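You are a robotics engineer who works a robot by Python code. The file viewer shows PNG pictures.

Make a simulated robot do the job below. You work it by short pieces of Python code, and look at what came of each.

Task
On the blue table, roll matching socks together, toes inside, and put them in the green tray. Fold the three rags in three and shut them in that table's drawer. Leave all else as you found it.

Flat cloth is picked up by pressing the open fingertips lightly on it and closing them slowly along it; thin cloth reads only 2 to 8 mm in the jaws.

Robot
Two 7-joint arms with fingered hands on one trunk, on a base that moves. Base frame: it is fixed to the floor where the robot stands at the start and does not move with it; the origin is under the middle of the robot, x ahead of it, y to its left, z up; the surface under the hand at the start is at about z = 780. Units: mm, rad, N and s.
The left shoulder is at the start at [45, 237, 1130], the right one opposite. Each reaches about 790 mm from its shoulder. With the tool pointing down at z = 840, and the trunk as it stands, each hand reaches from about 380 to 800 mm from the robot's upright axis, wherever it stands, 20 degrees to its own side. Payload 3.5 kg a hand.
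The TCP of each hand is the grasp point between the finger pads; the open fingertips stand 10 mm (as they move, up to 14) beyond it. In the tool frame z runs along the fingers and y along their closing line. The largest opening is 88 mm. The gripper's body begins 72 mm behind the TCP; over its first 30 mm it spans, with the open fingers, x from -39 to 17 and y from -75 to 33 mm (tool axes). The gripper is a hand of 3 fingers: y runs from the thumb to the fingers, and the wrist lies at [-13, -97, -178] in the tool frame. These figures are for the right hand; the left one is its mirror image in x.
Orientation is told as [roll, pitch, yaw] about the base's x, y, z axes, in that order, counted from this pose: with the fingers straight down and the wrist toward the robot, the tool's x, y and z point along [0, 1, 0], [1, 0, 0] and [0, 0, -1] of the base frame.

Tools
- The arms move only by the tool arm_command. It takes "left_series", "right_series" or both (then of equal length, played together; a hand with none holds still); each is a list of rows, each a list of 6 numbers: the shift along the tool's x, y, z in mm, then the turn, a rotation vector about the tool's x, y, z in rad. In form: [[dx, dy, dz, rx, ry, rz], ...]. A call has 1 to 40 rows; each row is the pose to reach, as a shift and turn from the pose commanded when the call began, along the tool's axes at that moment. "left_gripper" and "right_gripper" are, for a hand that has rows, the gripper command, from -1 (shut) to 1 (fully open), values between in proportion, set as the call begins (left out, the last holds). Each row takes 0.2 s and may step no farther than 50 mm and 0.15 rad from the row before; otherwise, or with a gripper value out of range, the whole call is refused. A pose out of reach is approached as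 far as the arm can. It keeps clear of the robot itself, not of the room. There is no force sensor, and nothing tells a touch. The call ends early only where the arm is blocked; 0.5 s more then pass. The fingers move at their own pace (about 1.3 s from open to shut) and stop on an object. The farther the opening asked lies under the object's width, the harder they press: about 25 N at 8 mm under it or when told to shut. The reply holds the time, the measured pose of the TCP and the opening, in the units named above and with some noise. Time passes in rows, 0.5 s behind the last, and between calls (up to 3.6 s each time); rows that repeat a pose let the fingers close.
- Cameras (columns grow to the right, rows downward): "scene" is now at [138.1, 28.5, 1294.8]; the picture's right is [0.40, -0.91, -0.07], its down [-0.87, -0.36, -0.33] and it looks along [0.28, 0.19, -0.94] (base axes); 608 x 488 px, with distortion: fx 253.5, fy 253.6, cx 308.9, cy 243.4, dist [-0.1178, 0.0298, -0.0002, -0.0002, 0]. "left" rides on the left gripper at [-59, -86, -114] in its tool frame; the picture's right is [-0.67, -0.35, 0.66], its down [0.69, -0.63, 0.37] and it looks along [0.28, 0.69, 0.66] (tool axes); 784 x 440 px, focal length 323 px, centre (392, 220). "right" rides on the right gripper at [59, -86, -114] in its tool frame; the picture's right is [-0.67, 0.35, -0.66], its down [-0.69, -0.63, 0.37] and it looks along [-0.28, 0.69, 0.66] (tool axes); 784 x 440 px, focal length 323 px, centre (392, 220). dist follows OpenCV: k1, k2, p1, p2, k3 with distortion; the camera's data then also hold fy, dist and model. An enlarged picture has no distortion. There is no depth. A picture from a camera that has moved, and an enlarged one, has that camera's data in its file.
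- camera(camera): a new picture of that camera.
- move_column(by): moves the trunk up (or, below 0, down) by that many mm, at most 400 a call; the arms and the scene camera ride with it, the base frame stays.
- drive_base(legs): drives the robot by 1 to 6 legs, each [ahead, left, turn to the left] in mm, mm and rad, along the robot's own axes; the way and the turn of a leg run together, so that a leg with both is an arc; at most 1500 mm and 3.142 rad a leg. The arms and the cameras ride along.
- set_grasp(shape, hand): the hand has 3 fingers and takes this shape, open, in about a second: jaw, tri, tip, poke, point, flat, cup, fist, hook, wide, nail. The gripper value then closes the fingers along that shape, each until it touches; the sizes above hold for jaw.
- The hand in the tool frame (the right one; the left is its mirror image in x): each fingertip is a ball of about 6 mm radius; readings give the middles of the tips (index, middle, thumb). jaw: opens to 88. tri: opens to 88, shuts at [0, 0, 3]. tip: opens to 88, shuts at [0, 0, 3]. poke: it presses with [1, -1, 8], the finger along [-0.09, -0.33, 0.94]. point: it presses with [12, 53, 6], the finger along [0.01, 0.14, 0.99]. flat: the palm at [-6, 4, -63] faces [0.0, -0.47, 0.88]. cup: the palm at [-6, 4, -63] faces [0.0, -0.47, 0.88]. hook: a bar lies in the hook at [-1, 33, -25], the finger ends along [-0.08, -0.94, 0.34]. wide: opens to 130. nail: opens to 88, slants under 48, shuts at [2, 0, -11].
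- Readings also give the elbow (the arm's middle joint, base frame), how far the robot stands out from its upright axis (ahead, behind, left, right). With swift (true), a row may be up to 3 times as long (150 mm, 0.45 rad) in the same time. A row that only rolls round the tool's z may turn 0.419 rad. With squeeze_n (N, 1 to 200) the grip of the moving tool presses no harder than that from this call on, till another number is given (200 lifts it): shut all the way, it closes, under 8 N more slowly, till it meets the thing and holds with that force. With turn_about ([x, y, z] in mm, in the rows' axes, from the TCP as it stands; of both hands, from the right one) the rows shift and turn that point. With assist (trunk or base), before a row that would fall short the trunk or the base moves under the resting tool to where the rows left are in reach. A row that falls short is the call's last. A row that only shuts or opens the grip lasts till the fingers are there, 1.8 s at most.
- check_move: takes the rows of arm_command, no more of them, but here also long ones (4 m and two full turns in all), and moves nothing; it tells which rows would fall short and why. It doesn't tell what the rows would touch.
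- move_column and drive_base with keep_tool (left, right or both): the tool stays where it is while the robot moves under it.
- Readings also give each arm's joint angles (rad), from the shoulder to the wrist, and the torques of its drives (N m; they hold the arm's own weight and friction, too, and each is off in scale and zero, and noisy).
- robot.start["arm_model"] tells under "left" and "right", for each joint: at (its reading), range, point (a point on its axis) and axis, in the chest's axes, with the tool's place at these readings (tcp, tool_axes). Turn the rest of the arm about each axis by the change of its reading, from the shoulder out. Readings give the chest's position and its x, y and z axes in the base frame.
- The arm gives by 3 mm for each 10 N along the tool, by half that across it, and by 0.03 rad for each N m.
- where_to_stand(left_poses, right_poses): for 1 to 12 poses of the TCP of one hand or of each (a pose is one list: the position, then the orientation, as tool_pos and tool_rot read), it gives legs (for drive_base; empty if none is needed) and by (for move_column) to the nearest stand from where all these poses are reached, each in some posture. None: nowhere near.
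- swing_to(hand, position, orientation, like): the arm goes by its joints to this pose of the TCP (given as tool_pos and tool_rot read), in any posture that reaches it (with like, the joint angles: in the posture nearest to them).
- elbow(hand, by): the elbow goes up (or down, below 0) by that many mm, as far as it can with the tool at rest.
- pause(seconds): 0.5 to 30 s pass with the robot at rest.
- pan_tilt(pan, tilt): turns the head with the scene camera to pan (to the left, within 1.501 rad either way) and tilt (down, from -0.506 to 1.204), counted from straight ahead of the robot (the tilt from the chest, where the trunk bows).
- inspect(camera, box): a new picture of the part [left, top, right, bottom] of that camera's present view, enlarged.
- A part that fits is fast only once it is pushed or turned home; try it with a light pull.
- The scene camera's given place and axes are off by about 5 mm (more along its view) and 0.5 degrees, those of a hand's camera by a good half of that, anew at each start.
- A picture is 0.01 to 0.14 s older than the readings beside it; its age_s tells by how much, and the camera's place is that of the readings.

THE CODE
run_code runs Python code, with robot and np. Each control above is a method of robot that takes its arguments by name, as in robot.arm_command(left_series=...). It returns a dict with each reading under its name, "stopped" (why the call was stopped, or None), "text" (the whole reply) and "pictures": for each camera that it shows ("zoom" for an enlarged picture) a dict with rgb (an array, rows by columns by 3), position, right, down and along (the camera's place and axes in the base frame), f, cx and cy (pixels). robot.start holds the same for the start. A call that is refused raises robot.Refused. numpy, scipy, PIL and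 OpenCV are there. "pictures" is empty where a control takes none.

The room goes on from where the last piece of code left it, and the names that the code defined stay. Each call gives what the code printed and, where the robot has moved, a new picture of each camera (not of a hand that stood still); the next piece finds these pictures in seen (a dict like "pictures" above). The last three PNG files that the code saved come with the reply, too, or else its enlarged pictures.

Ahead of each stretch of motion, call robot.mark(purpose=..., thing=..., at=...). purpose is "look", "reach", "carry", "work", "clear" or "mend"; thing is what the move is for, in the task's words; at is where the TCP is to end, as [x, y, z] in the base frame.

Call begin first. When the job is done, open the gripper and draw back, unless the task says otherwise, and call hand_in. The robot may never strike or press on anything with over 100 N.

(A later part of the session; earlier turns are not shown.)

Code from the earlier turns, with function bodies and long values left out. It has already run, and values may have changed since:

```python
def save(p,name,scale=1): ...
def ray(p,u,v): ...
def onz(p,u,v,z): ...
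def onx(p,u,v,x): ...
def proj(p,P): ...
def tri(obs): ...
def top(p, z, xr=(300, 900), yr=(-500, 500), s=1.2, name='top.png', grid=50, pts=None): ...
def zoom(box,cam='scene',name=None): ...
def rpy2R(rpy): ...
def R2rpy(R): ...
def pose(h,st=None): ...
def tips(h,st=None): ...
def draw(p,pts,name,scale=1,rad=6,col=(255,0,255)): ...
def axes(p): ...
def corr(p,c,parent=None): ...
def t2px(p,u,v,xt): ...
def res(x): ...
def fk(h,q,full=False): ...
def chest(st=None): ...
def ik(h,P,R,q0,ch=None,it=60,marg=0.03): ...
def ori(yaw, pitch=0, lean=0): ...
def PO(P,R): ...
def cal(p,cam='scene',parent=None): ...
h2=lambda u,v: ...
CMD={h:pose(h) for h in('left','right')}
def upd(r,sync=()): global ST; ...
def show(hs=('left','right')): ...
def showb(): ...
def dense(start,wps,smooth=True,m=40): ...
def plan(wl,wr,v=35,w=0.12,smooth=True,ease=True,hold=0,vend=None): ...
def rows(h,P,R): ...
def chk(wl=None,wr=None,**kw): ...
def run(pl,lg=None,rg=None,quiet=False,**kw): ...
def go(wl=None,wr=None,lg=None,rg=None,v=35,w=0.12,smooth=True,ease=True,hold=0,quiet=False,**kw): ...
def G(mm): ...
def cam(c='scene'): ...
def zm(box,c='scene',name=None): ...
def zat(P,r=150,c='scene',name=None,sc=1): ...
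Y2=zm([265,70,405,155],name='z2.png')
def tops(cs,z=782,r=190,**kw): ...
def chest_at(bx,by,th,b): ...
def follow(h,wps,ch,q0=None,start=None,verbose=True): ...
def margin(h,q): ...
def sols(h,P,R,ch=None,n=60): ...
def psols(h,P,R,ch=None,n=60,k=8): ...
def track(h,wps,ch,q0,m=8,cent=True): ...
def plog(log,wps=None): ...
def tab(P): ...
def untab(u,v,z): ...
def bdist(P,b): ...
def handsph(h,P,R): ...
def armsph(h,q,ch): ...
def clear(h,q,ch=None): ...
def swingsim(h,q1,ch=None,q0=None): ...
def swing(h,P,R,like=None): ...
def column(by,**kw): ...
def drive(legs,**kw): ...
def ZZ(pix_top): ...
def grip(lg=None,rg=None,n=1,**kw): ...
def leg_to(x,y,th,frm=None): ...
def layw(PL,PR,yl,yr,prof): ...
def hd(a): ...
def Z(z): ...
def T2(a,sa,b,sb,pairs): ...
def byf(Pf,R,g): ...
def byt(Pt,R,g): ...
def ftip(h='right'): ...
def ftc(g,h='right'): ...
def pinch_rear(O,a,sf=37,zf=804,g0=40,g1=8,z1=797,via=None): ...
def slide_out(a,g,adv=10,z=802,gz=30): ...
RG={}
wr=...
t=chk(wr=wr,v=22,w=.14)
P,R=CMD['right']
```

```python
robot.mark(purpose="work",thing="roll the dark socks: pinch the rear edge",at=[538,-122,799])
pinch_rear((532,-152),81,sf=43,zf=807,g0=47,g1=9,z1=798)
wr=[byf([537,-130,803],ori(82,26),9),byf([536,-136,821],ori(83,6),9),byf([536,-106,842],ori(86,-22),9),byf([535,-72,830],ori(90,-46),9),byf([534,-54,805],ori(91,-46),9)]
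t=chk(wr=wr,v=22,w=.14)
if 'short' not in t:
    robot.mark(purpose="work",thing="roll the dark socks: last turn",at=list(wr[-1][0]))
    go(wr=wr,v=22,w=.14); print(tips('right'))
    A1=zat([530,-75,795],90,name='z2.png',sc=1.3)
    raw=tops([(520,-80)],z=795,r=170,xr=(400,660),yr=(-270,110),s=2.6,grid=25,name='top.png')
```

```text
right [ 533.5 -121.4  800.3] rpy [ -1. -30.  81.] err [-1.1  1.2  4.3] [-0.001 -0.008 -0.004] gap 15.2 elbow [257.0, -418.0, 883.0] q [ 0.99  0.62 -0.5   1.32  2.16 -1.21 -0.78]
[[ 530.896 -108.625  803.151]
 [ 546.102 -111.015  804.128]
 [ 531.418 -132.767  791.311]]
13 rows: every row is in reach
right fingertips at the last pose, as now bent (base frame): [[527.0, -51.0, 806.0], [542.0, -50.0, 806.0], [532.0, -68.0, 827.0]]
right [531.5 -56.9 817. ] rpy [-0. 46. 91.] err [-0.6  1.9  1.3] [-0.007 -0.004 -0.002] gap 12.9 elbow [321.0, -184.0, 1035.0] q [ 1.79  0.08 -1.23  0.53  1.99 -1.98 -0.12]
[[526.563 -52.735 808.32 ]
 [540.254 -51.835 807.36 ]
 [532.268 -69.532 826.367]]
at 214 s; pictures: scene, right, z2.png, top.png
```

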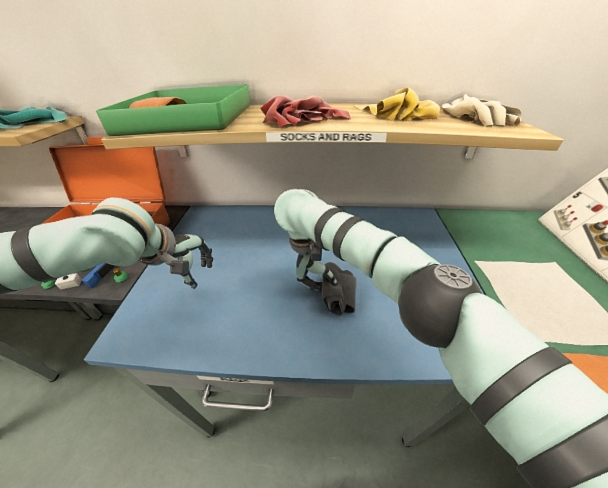

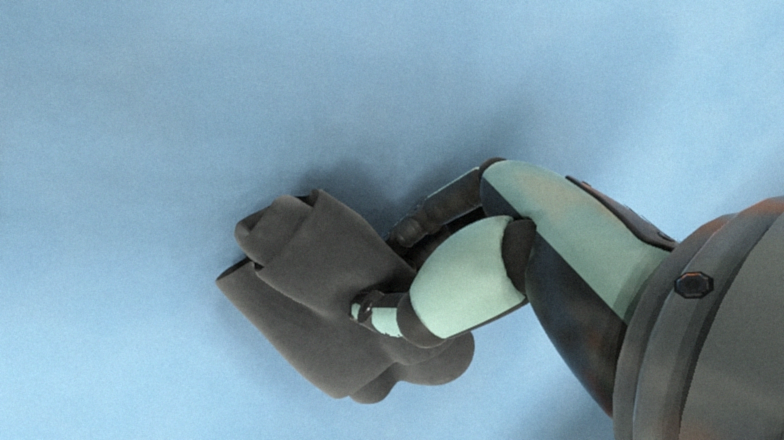

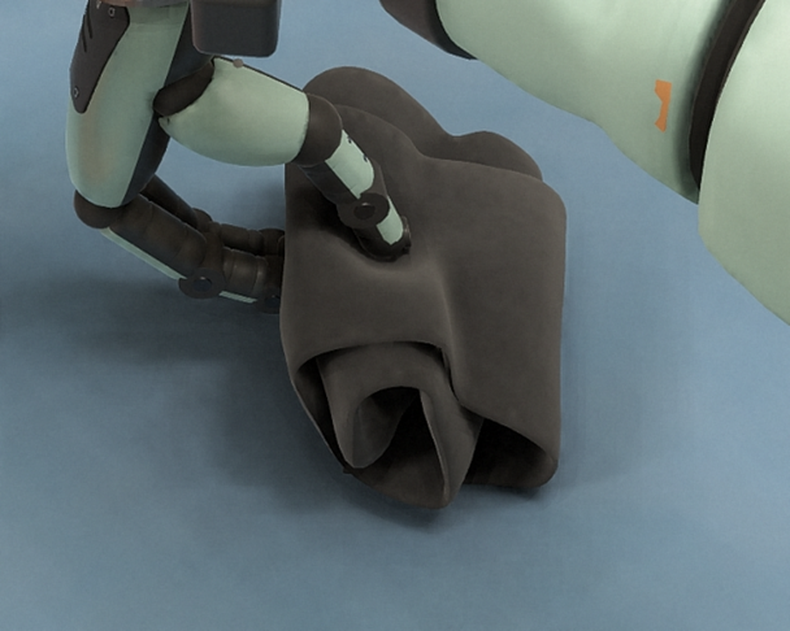

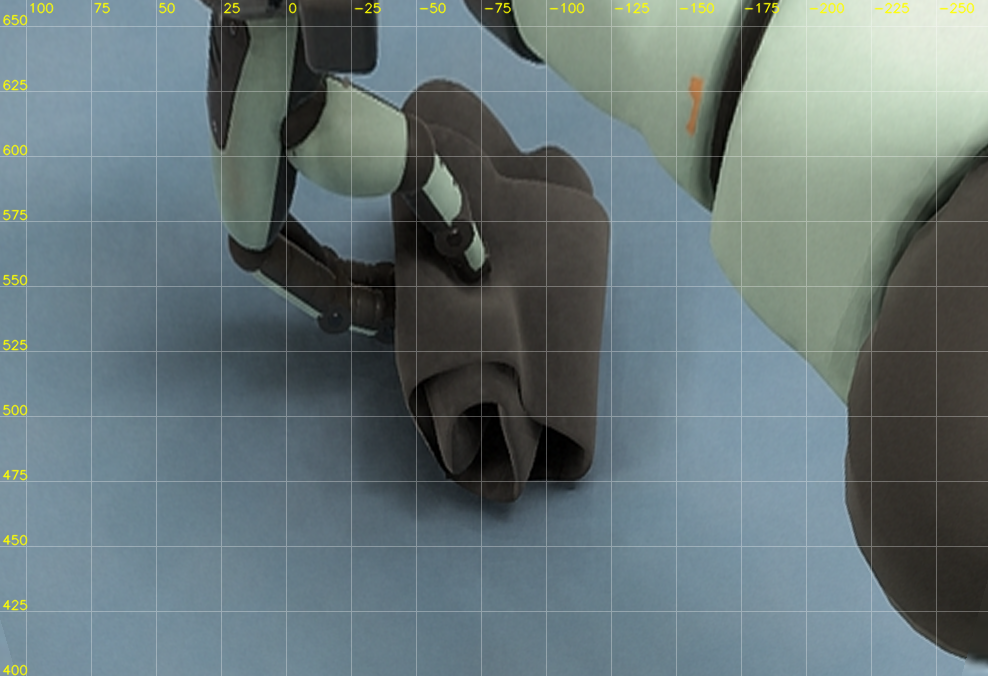

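```python
robot.mark(purpose="work",thing="roll the dark socks: lay down and slide out",at=[532,-25,815])
slide_out(90,11,adv=10,z=799)
P,R=CMD['right']
go(wr=[(P+Z(18),ori(90,-22)),(P+[0,-10,42],ori(90,-10)),([535,-68,860],ori(90,0))],rg=1,v=16,w=.14)
A2=zat([530,-70,800],90,name='z2.png',sc=1.3)
raw=tops([(520,-80)],z=795,r=170,xr=(400,660),yr=(-270,110),s=2.6,grid=25,name='top.png')
```

```text
right [533.8 -65.7 861.3] rpy [-0.  0. 90.] err [-1.2  2.3  1.3] [-0.002 -0.007  0.   ] gap 86.5 elbow [332.0, -356.0, 1001.0] q [ 1.51  0.58 -0.9   1.2   2.11 -1.5  -0.32]
at 219 s; pictures: scene, right, z2.png, top.png
```

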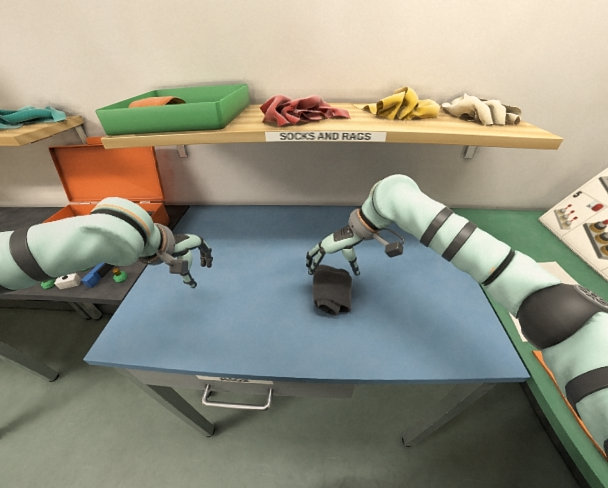

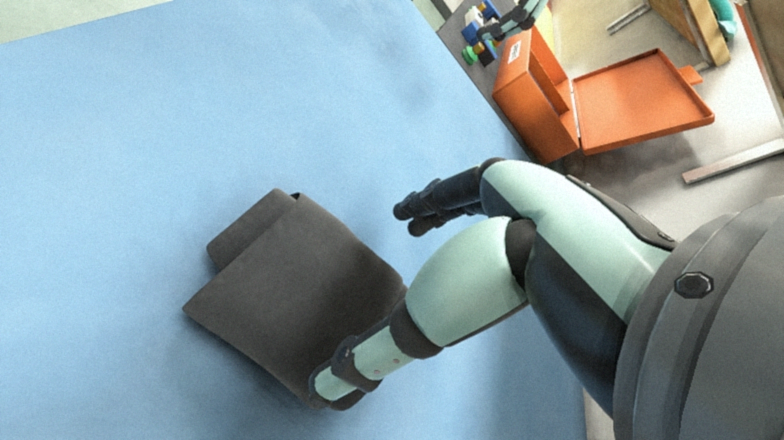

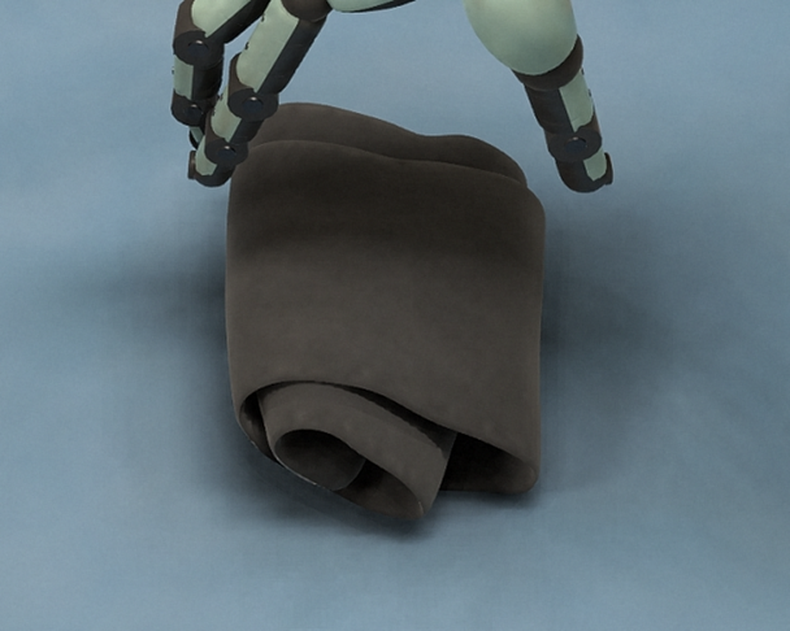

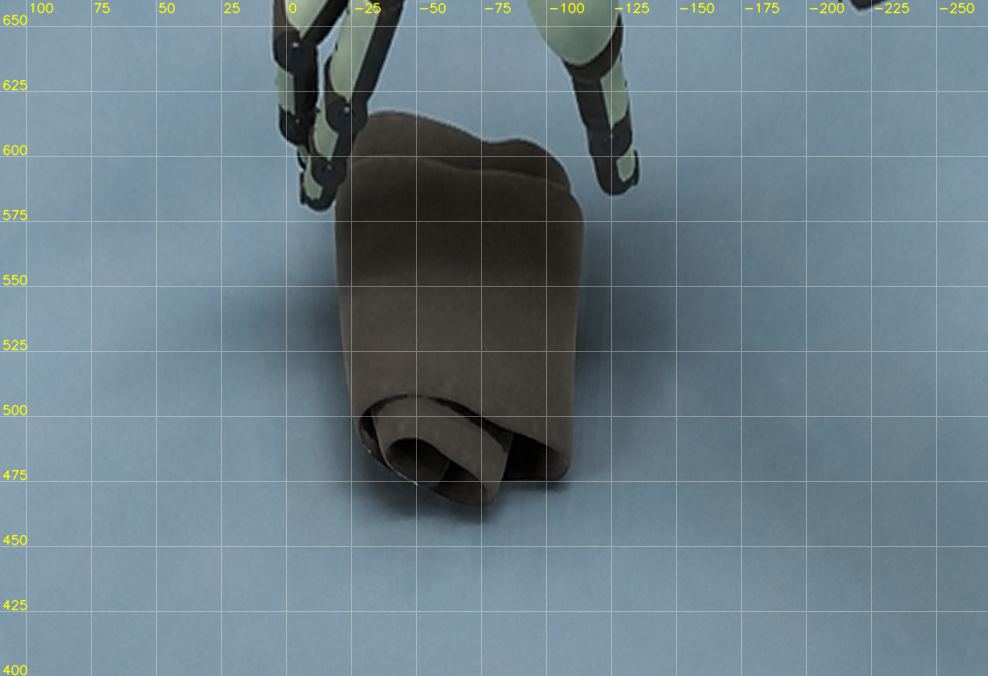

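```python
robot.mark(purpose="reach",thing="dark sock roll",at=[534,-68,792])
go(wr=[([534,-69,835],ori(90,2)),([534,-69,791.5],ori(90,2))],v=16,quiet=True)
go(wr=[([534,-69,791.5],ori(90,3))],rg=G(17),hold=5,squeeze_n=8); print(tips('right'))
A1=zat([530,-68,800],90,name='z1.png',sc=1.2)
robot.mark(purpose="carry",thing="dark sock roll",at=[470,-220,1000])
go(wr=[([533,-72,830],ori(88,3)),([470,-200,1020],ori(58,5))],v=32,w=.14)
A2=zat([470,-200,1010],110,name='z2.png',sc=1.2)
```

```text
right [533.5 -66.8 793.1] rpy [-0. -3. 90.] err [-0.5  2.2  1.6] [-0.003 -0.005 -0.002] gap 19.5 elbow [320.0, -357.0, 960.0] q [ 1.38  0.54 -0.9   1.16  2.04 -1.37 -0.49]
[[528.84  -53.744 790.412]
 [542.545 -52.544 789.94 ]
 [532.484 -82.167 790.039]]
right [ 467.4 -198.2 1021.9] rpy [-0. -5. 58.] err [-2.6  1.8  1.9] [-0.001 -0.008  0.001] gap 13.9 elbow [250.0, -514.0, 1093.0] q [ 1.55  1.25 -0.78  1.87  2.14 -1.39  0.4 ]
at 225 s; pictures: scene, right, z1.png, z2.png
```

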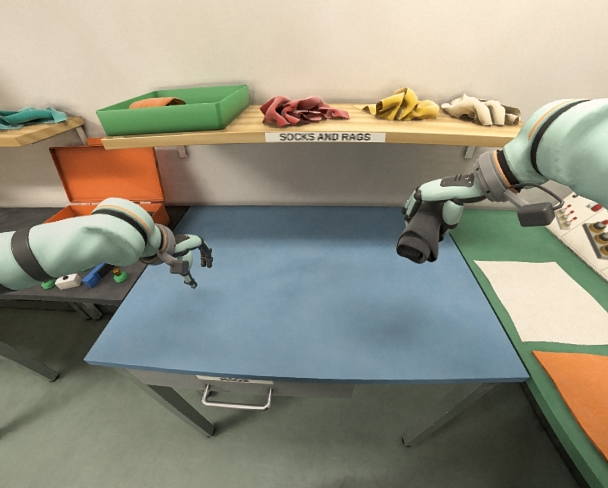

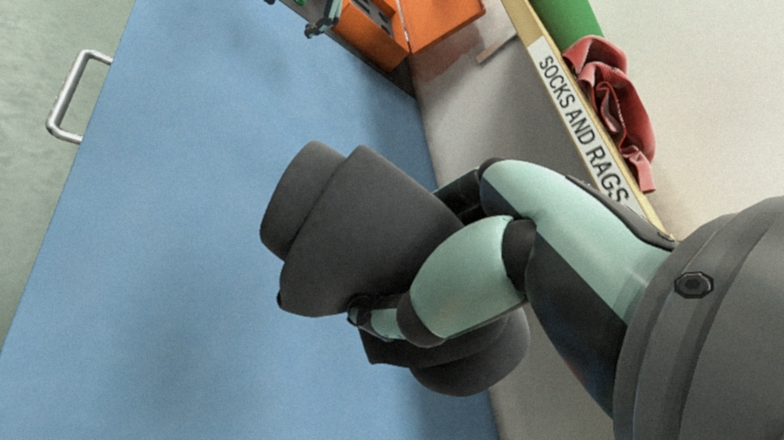

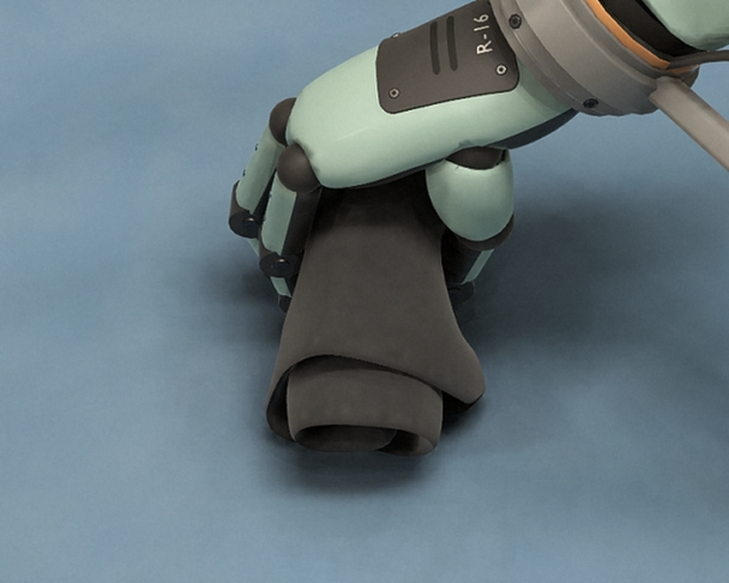

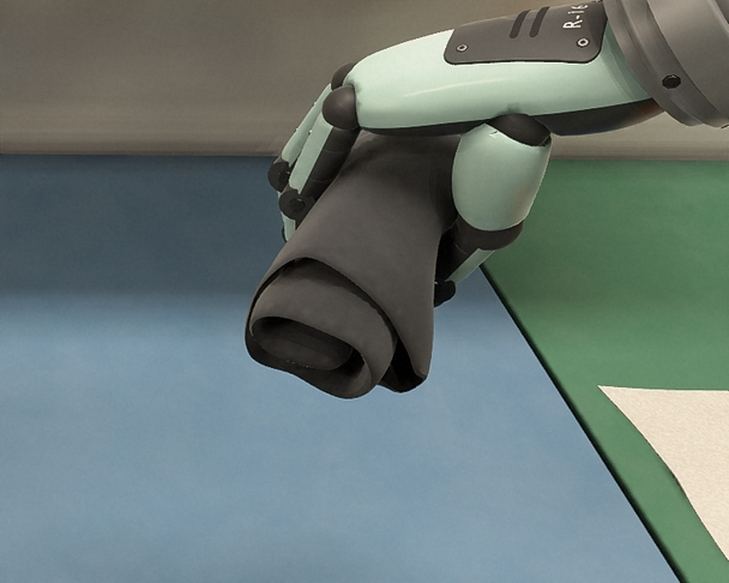

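```python
robot.mark(purpose="carry",thing="dark sock roll to the green tray",at=[755,246,1140])
column(180)
drive([leg_to(40,300,0.55)])
Rr=ori(91,6,-9)
wr=[([620,330,1240],ori(90,6,-6)),([748,246,1232],Rr),([755,246,1190],Rr)]
t=chk(wr=wr+[([755,246,1140],Rr)],v=35,w=.14)
if 'short' not in t:
    go(wr=wr,v=35,w=.14)
    A1=zat([770,280,1150],150,name='z1.png',sc=1.4)
```

```text
base [-67.0, -60.7, 0.001] chest [-79.5, -62.2, 1243.1] 3.1 travel [-320.0, 134.0] out [600.0, 260.0, 540.0, 490.0] head [0.099, 0.45] t 227.8
left [ 469.7  201.4 1078.7] rpy [-0. -0. -5.] err [0. 0. 0.] [0. 0. 0.] gap 42.6 elbow [157.0, 416.0, 1247.0] q [ 1.13  1.25 -0.97  1.86  1.47 -1.35  1.23]
right [ 468.6 -197.5 1200.5] rpy [-0. -5. 58.] err [0. 0. 0.] [0. 0. 0.] gap 13.9 elbow [216.0, -483.0, 1275.0] q [ 1.38  1.03 -0.85  1.59  2.12 -1.4   0.23]
base [39.5, 298.0, 0.546] chest [30.7, 295.8, 1243.1] 2.6 travel [-318.0, 136.0] out [600.0, 260.0, 550.0, 490.0] head [0.099, 0.45] t 241.7
left [ 362.1  806.3 1079.1] rpy [-0. -0. 26.] err [0. 0. 0.] [0. 0. 0.] gap 42.6 elbow [-17.0, 824.0, 1248.0] q [ 1.14  1.25 -0.97  1.86  1.48 -1.35  1.23]
right [ 568.9  465.4 1201.3] rpy [-0. -5. 89.] err [0. 0. 0.] [0. 0. 0.] gap 13.5 elbow [503.0, 88.0, 1276.0] q [ 1.38  1.04 -0.85  1.59  2.12 -1.4   0.24]
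13 rows: every row is in reach
right fingertips at the last pose, as now bent (base frame): [[750.0, 256.0, 1136.0], [764.0, 256.0, 1139.0], [756.0, 227.0, 1135.0]]
right [ 755.4  244.4 1189.5] rpy [-9. -6. 92.] err [ 0.4 -1.6 -0.5] [ 0.003  0.001 -0.001] gap 13.5 elbow [489.0, 24.0, 1266.0] q [ 1.21  1.21 -0.62  0.95  2.42 -1.72 -0.56]
at 245 s; pictures: scene, right, left, z1.png
```

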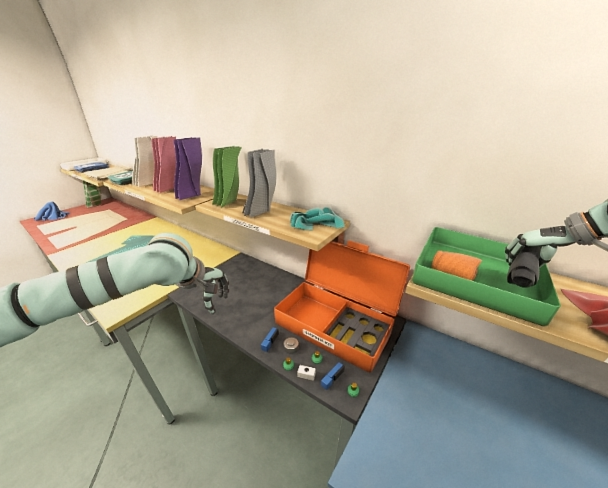

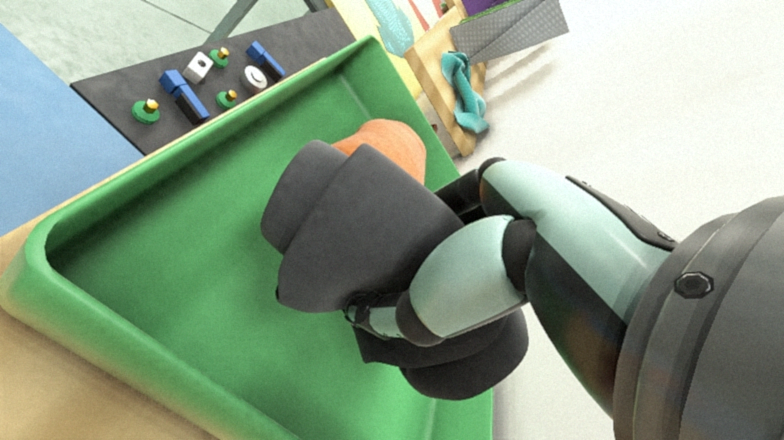

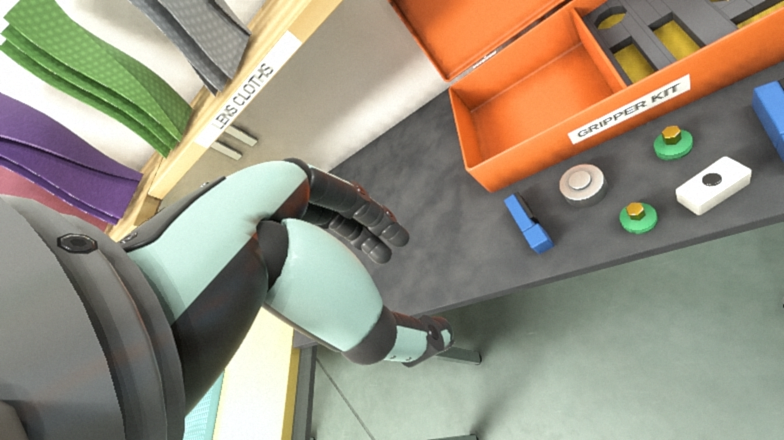

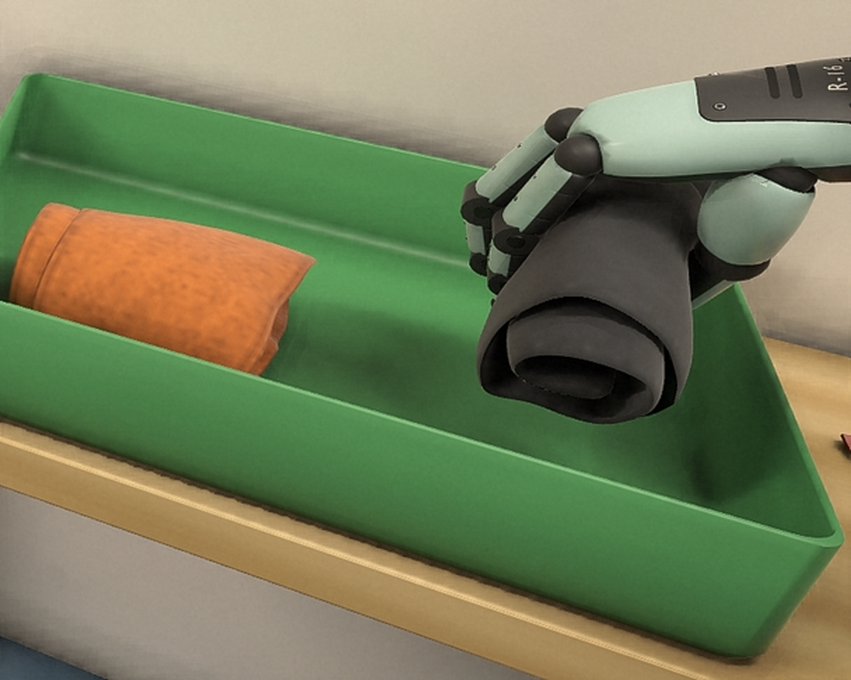

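```python
Rr=ori(92,4,-6)
wr=[([762,249,1160],Rr),([762,247,1139],Rr)]
t=chk(wr=wr,v=14)
if 'short' not in t:
    go(wr=wr,v=14)
    robot.mark(purpose="clear",thing="dark sock roll",at=[700,200,1260])
    go(wr=[([762,247,1140],Rr)],rg=G(84),hold=5); print(tips('right'))
    go(wr=[([760,247,1215],Rr),([690,200,1262],ori(70,8,-6))],v=20)
    A1=zat([760,280,1140],130,name='z1.png',sc=1.4); A2=zat([760,280,1140],130,'right',name='z2.png',sc=1.2)
```

```text
5 rows: every row is in reach
right fingertips at the last pose, as now bent (base frame): [[757.0, 257.0, 1135.0], [771.0, 258.0, 1138.0], [763.0, 228.0, 1135.0]]
right [ 762.2  246.  1138.9] rpy [-6. -4. 92.] err [ 0.2 -1.  -0.1] [ 0.006  0.    -0.006] gap 13.5 elbow [494.0, 40.0, 1247.0] q [ 1.18  1.14 -0.63  0.85  2.4  -1.73 -0.63]
right [ 762.2  245.4 1140.1] rpy [-6. -4. 92.] err [ 0.2 -1.6  0.1] [ 0.006  0.    -0.004] gap 81.8 elbow [494.0, 39.0, 1247.1] q [ 1.18  1.14 -0.63  0.85  2.4  -1.73 -0.62]
[[ 755.473  293.692 1140.406]
 [ 769.418  293.93  1141.656]
 [ 764.794  196.869 1134.207]]
right [ 690.5  198.7 1262. ] rpy [-6. -8. 71.] err [ 0.5 -1.3  0. ] [ 0.006 -0.002 -0.002] gap 81.8 elbow [429.0, -71.0, 1313.0] q [ 1.1   1.62 -0.61  1.47  2.41 -1.44 -0.1 ]
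at 250 s; pictures: scene, right, z1.png, z2.png
```

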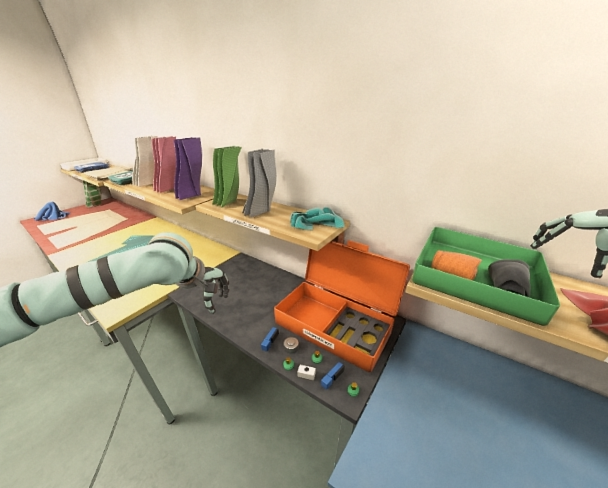

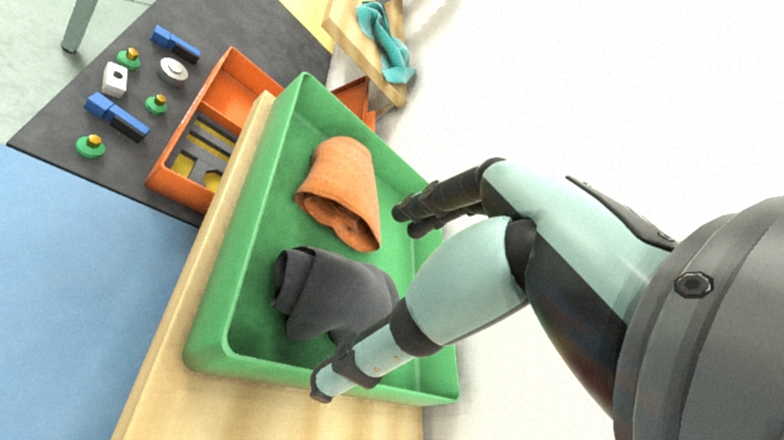

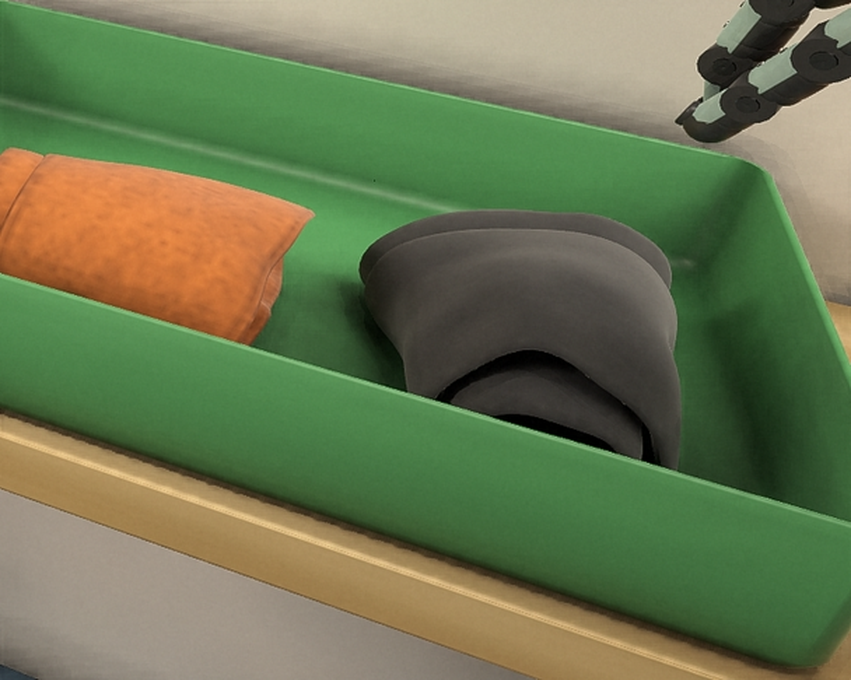

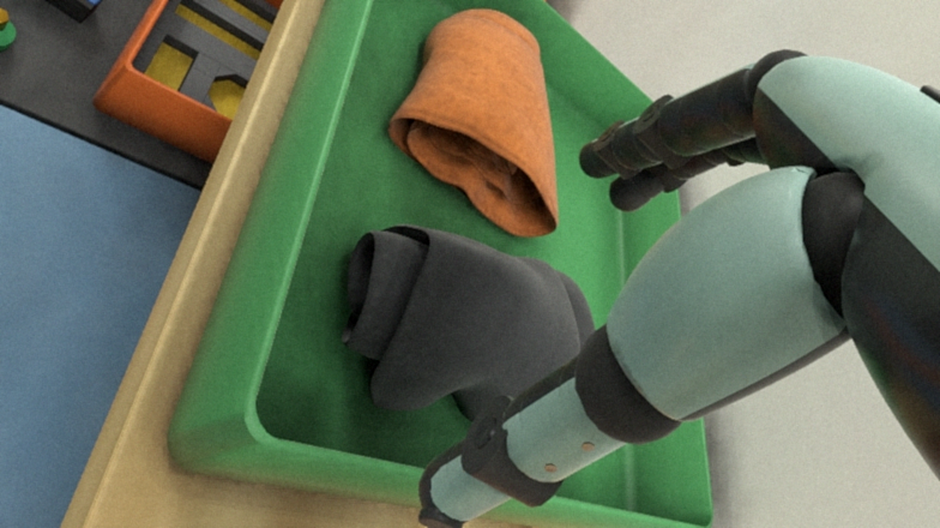

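```python
save(RG['red_s'],'z1.png',1.7); save(RG['red_r'],'z2.png',1.5); save(Y2,'z3.png',1.7)
```

```text
at 250 s; pictures: z1.png, z2.png, z3.png
```

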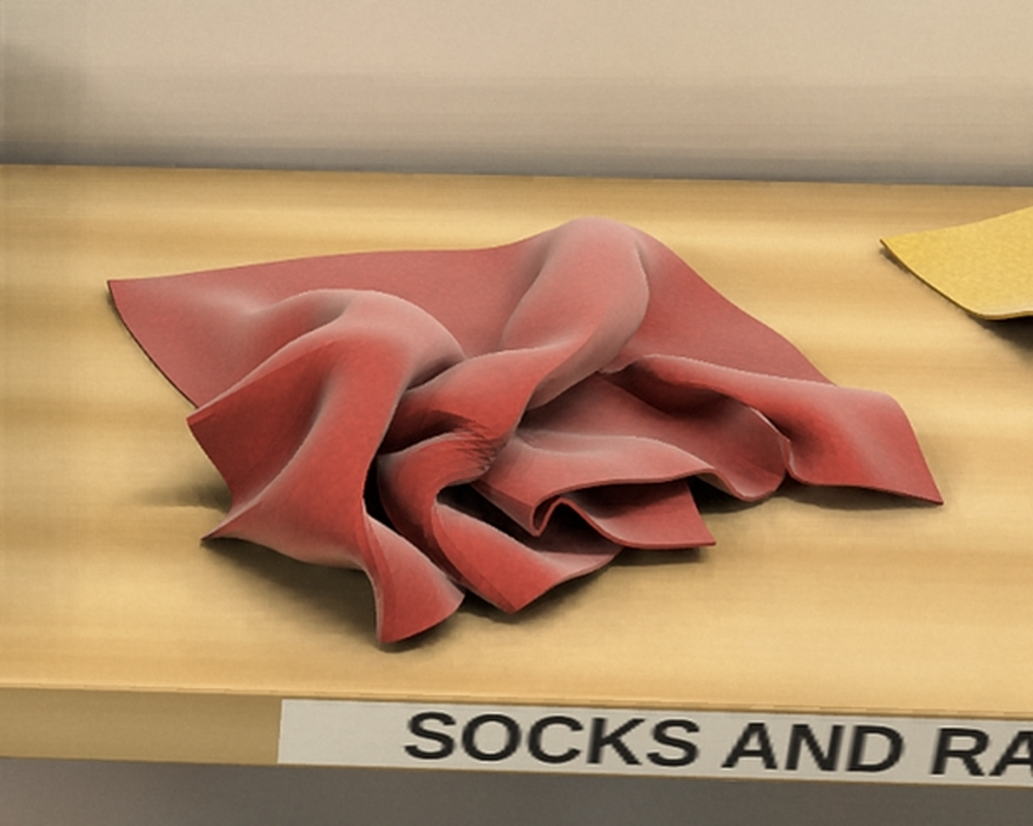

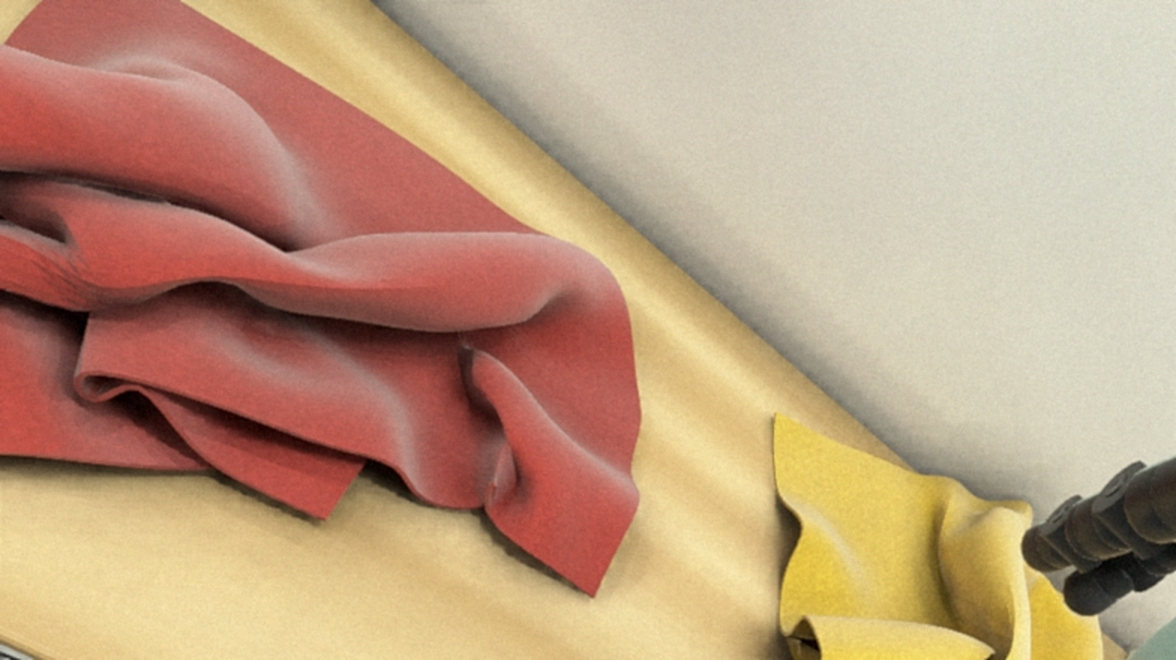

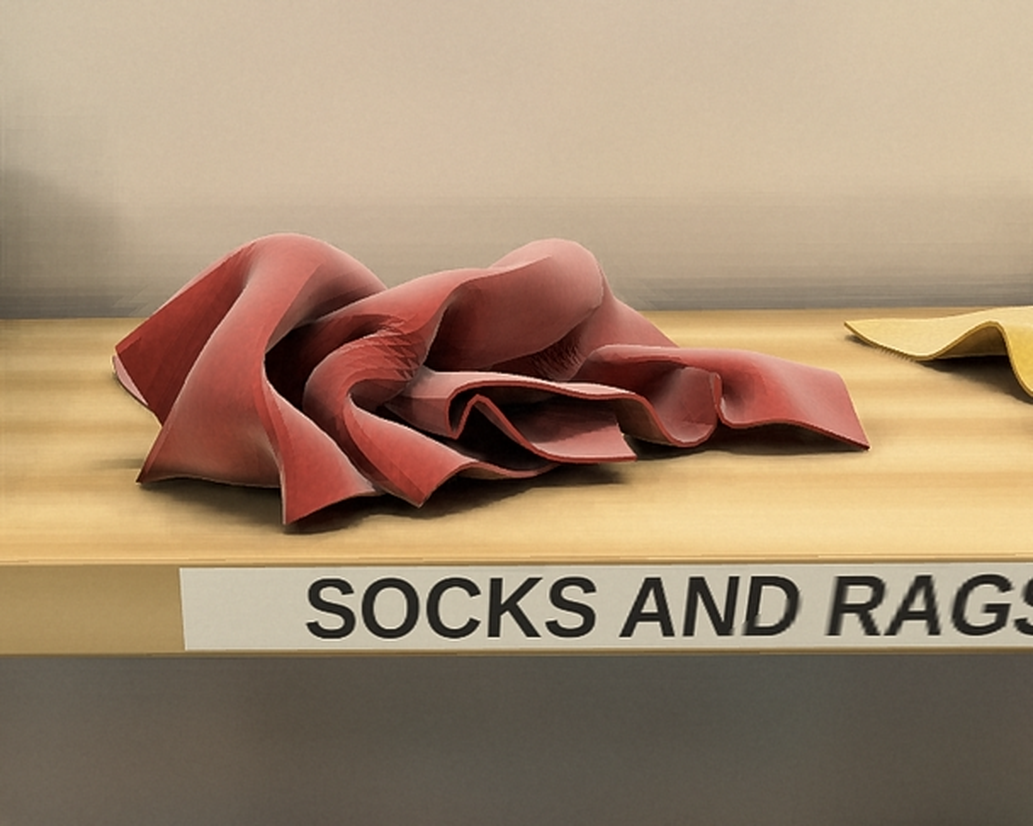

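```python
robot.mark(purpose="reach",thing="red rag",at=[660,-60,1215])
drive([leg_to(35,10,0.0)])
wl=[([560,240,1190],ori(-15)),([640,140,1225],ori(-35))]; wr=[([590,-270,1250],ori(38,3)),([650,-85,1225],ori(35))]
t=chk(wl,wr,v=40)
if 'short' not in t:
    go(wl,wr,lg=G(30),rg=G(30),v=40,w=.14)
    B1=zat([735,10,1135],115,name='z1.png',sc=1.7); B2=zat([725,10,1135],90,'right',name='z2.png',sc=1.4); B3=zat([725,30,1135],90,'left',name='z3.png',sc=1.4)
```

```text
base [40.1, 7.0, 0.008] chest [26.1, 3.9, 1242.5] 3.0 travel [-318.0, 137.0] out [600.0, 260.0, 540.0, 590.0] head [0.099, 0.45] t 253.0
left [ 575.1  269.1 1081.5] rpy [-0. -0. -5.] err [0. 0. 0.] [0. 0. 0.] gap 42.6 elbow [262.9, 485.0, 1248.0] q [ 1.14  1.25 -0.97  1.86  1.48 -1.35  1.23]
right [ 541.2 -417.8 1261.5] rpy [-6. -8. 39.] err [0. 0. 0.] [0. 0. 0.] gap 81.8 elbow [178.0, -511.0, 1313.0] q [ 1.1   1.62 -0.61  1.47  2.41 -1.44 -0.1 ]
10 rows: every row is in reach
left fingertips at the last pose, as now bent (base frame): [[661.0, 122.0, 1221.0], [669.0, 133.0, 1221.0], [618.0, 158.0, 1222.0]]
right fingertips at the last pose, as now bent (base frame): [[687.0, -52.0, 1222.0], [695.0, -64.0, 1222.0], [610.0, -112.0, 1223.0]]
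left [ 641.6  142.2 1223.9] rpy [  0.   0. -35.] err [ 1.6  2.2 -1.1] [0.    0.    0.005] gap 31.4 elbow [354.0, 372.0, 1297.0] q [ 1.54  0.85 -0.89  1.3   1.92 -1.57  0.62]
right [ 650.8  -83.8 1224.2] rpy [-0.  0. 35.] err [ 0.8  1.2 -0.8] [-0.003  0.     0.003] gap 29.7 elbow [368.0, -325.0, 1309.0] q [ 1.62  0.77 -0.98  1.22  1.9  -1.52  0.64]
at 256 s; pictures: scene, right, left, z1.png, z2.png, z3.png
```

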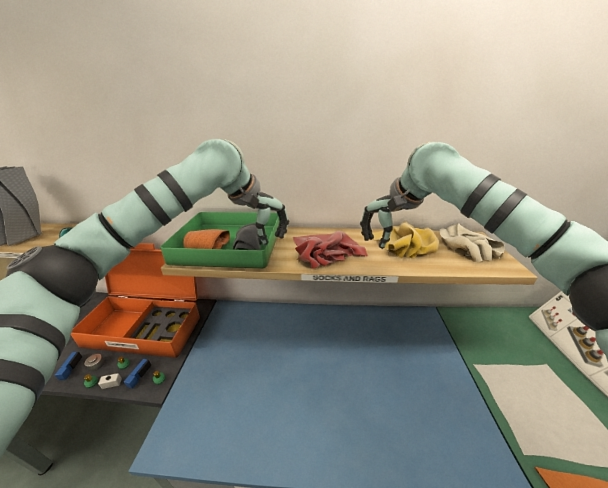

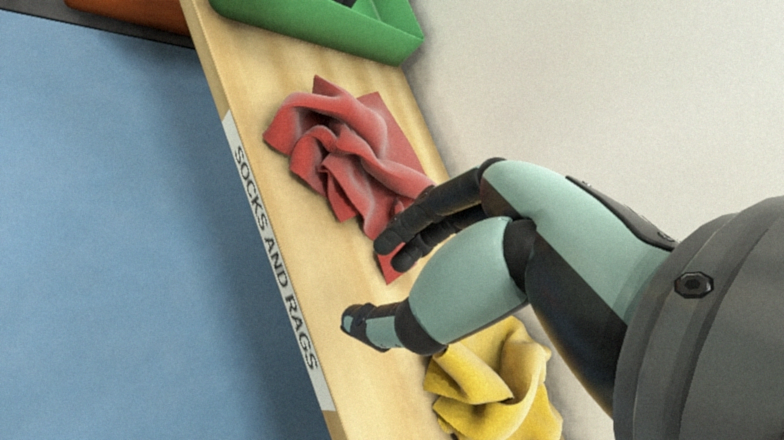

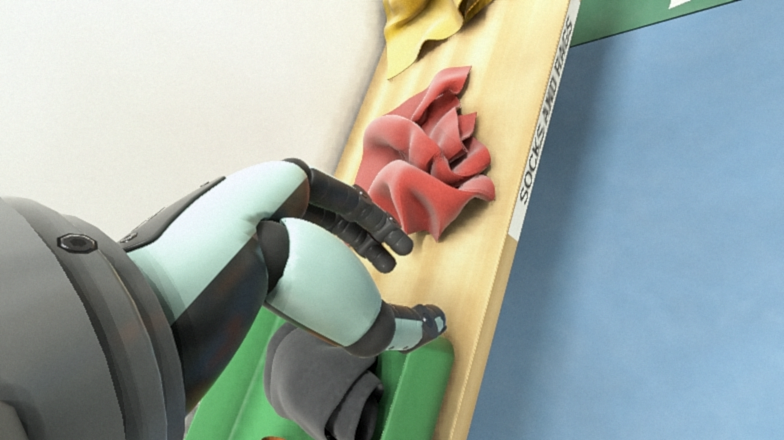

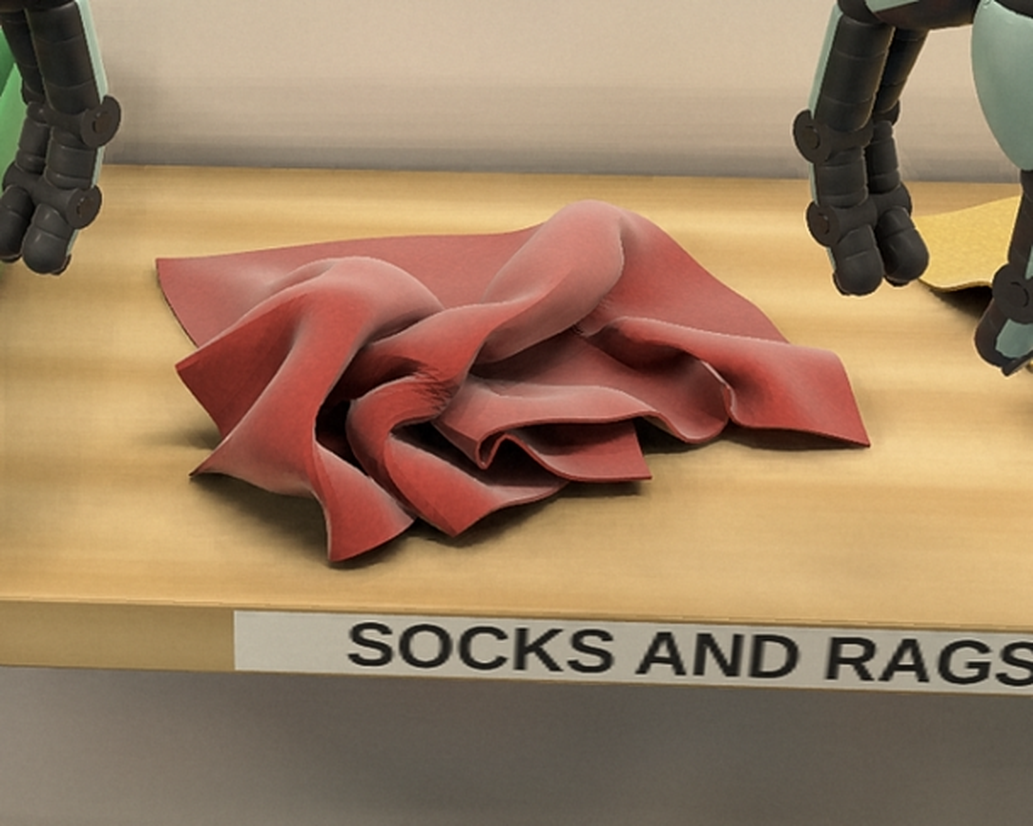

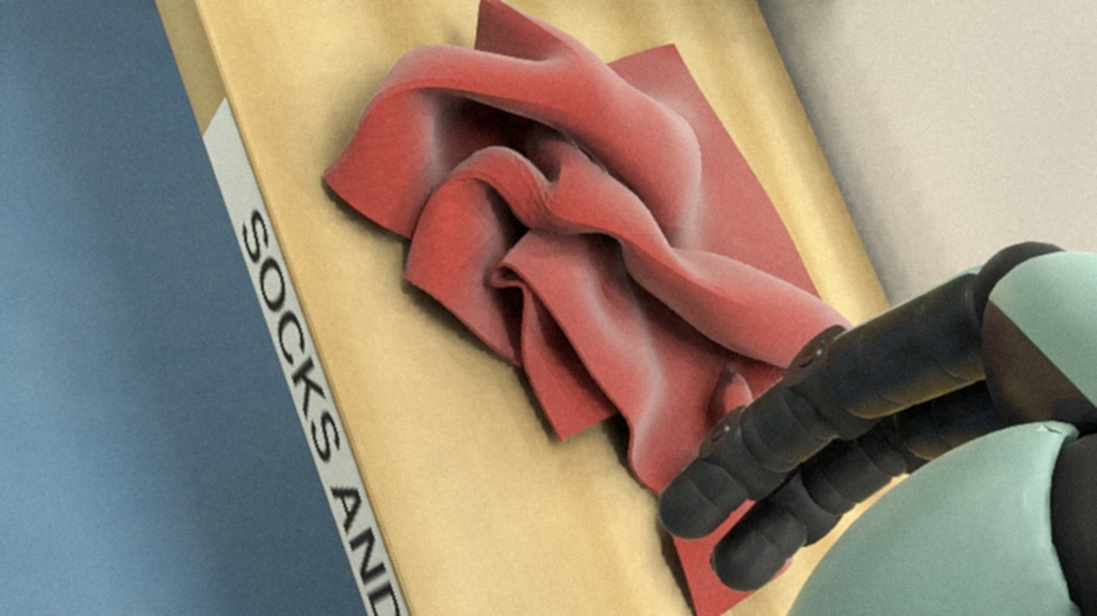

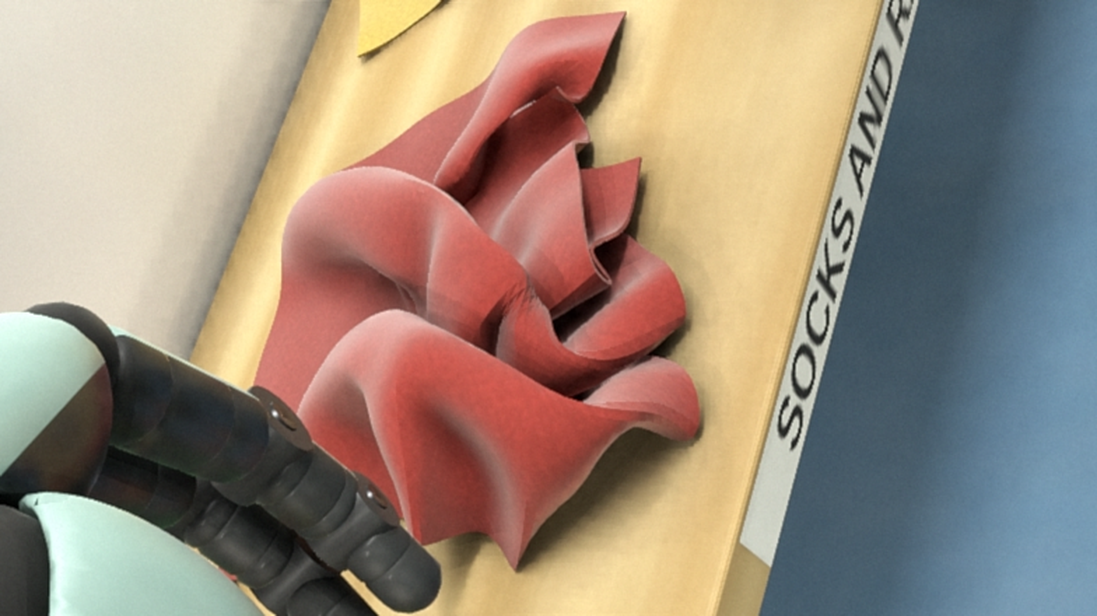

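```python
print(tri([(B1,869/1.7,445/1.7),(B3,625/1.4,12/1.4),(RG['red_r'],595/1.5,596/1.5)]))
print(tri([(B1,832/1.7,351/1.7),(RG['red_r'],638/1.5,495/1.5)]),tri([(B1,735/1.7,422/1.7),(RG['red_r'],487/1.5,512/1.5)]))
robot.mark(purpose="reach",thing="corner of the red rag",at=[761,-80,1131])
drive([leg_to(65,-40,0.25)],keep_tool='right')
Rr=ori(36,0,-9)
wr=[([735,-82,1190],Rr),([760,-81,1150],Rr)]
t=chk(wr=wr+[([760,-81,1130],Rr)],v=30)
if 'short' not in t:
    go(wr=wr,rg=G(22),v=30); print(tips('right'))
    B2=zat([760,-80,1125],60,'right',name='z2.png',sc=1.2); B1=zat([760,-80,1125],70,name='z1.png',sc=1.4)
```

```text
(array([ 755. ,  -91.3, 1118.5]), [0.5, 0.8, 1.2])
(array([ 794.1,  -82.2, 1127.9]), [1.8, 1.8]) (array([ 754.3,  -52.2, 1124.5]), [0.8, 0.8])
base [65.1, -38.8, 0.242] chest [52.7, -43.2, 1242.5] 3.0 travel [-318.0, 137.0] out [660.0, 240.0, 440.0, 490.0] head [0.099, 0.45] t 258.9
left [ 616.2  234.5 1223.9] rpy [  0.   0. -21.] err [0. 0. 0.] [0. 0. 0.] gap 31.4 elbow [283.0, 389.0, 1297.0] q [ 1.54  0.85 -0.89  1.29  1.92 -1.57  0.62]
right [ 650.2  -84.9 1224.2] rpy [-0.  0. 35.] err [0. 0. 0.] [0. 0. 0.] gap 29.7 elbow [432.0, -386.0, 1317.0] q [ 1.54  1.11 -1.    1.62  1.89 -1.55  0.97]
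7 rows: every row is in reach
right fingertips at the last pose, as now bent (base frame): [[773.0, -64.0, 1127.0], [782.0, -75.0, 1129.0], [742.0, -94.0, 1128.0]]
right [ 759.2  -80.4 1150.3] rpy [-9. -0. 36.] err [-0.8  0.6  0.3] [0.004 0.    0.004] gap 23.1 elbow [461.0, -318.0, 1274.0] q [ 1.48  0.84 -1.02  1.15  1.63 -1.38  0.58]
[[ 771.316  -66.466 1146.666]
 [ 778.555  -78.056 1149.488]
 [ 745.498  -90.624 1147.962]]
at 261 s; pictures: scene, right, left, z2.png, z1.png
```

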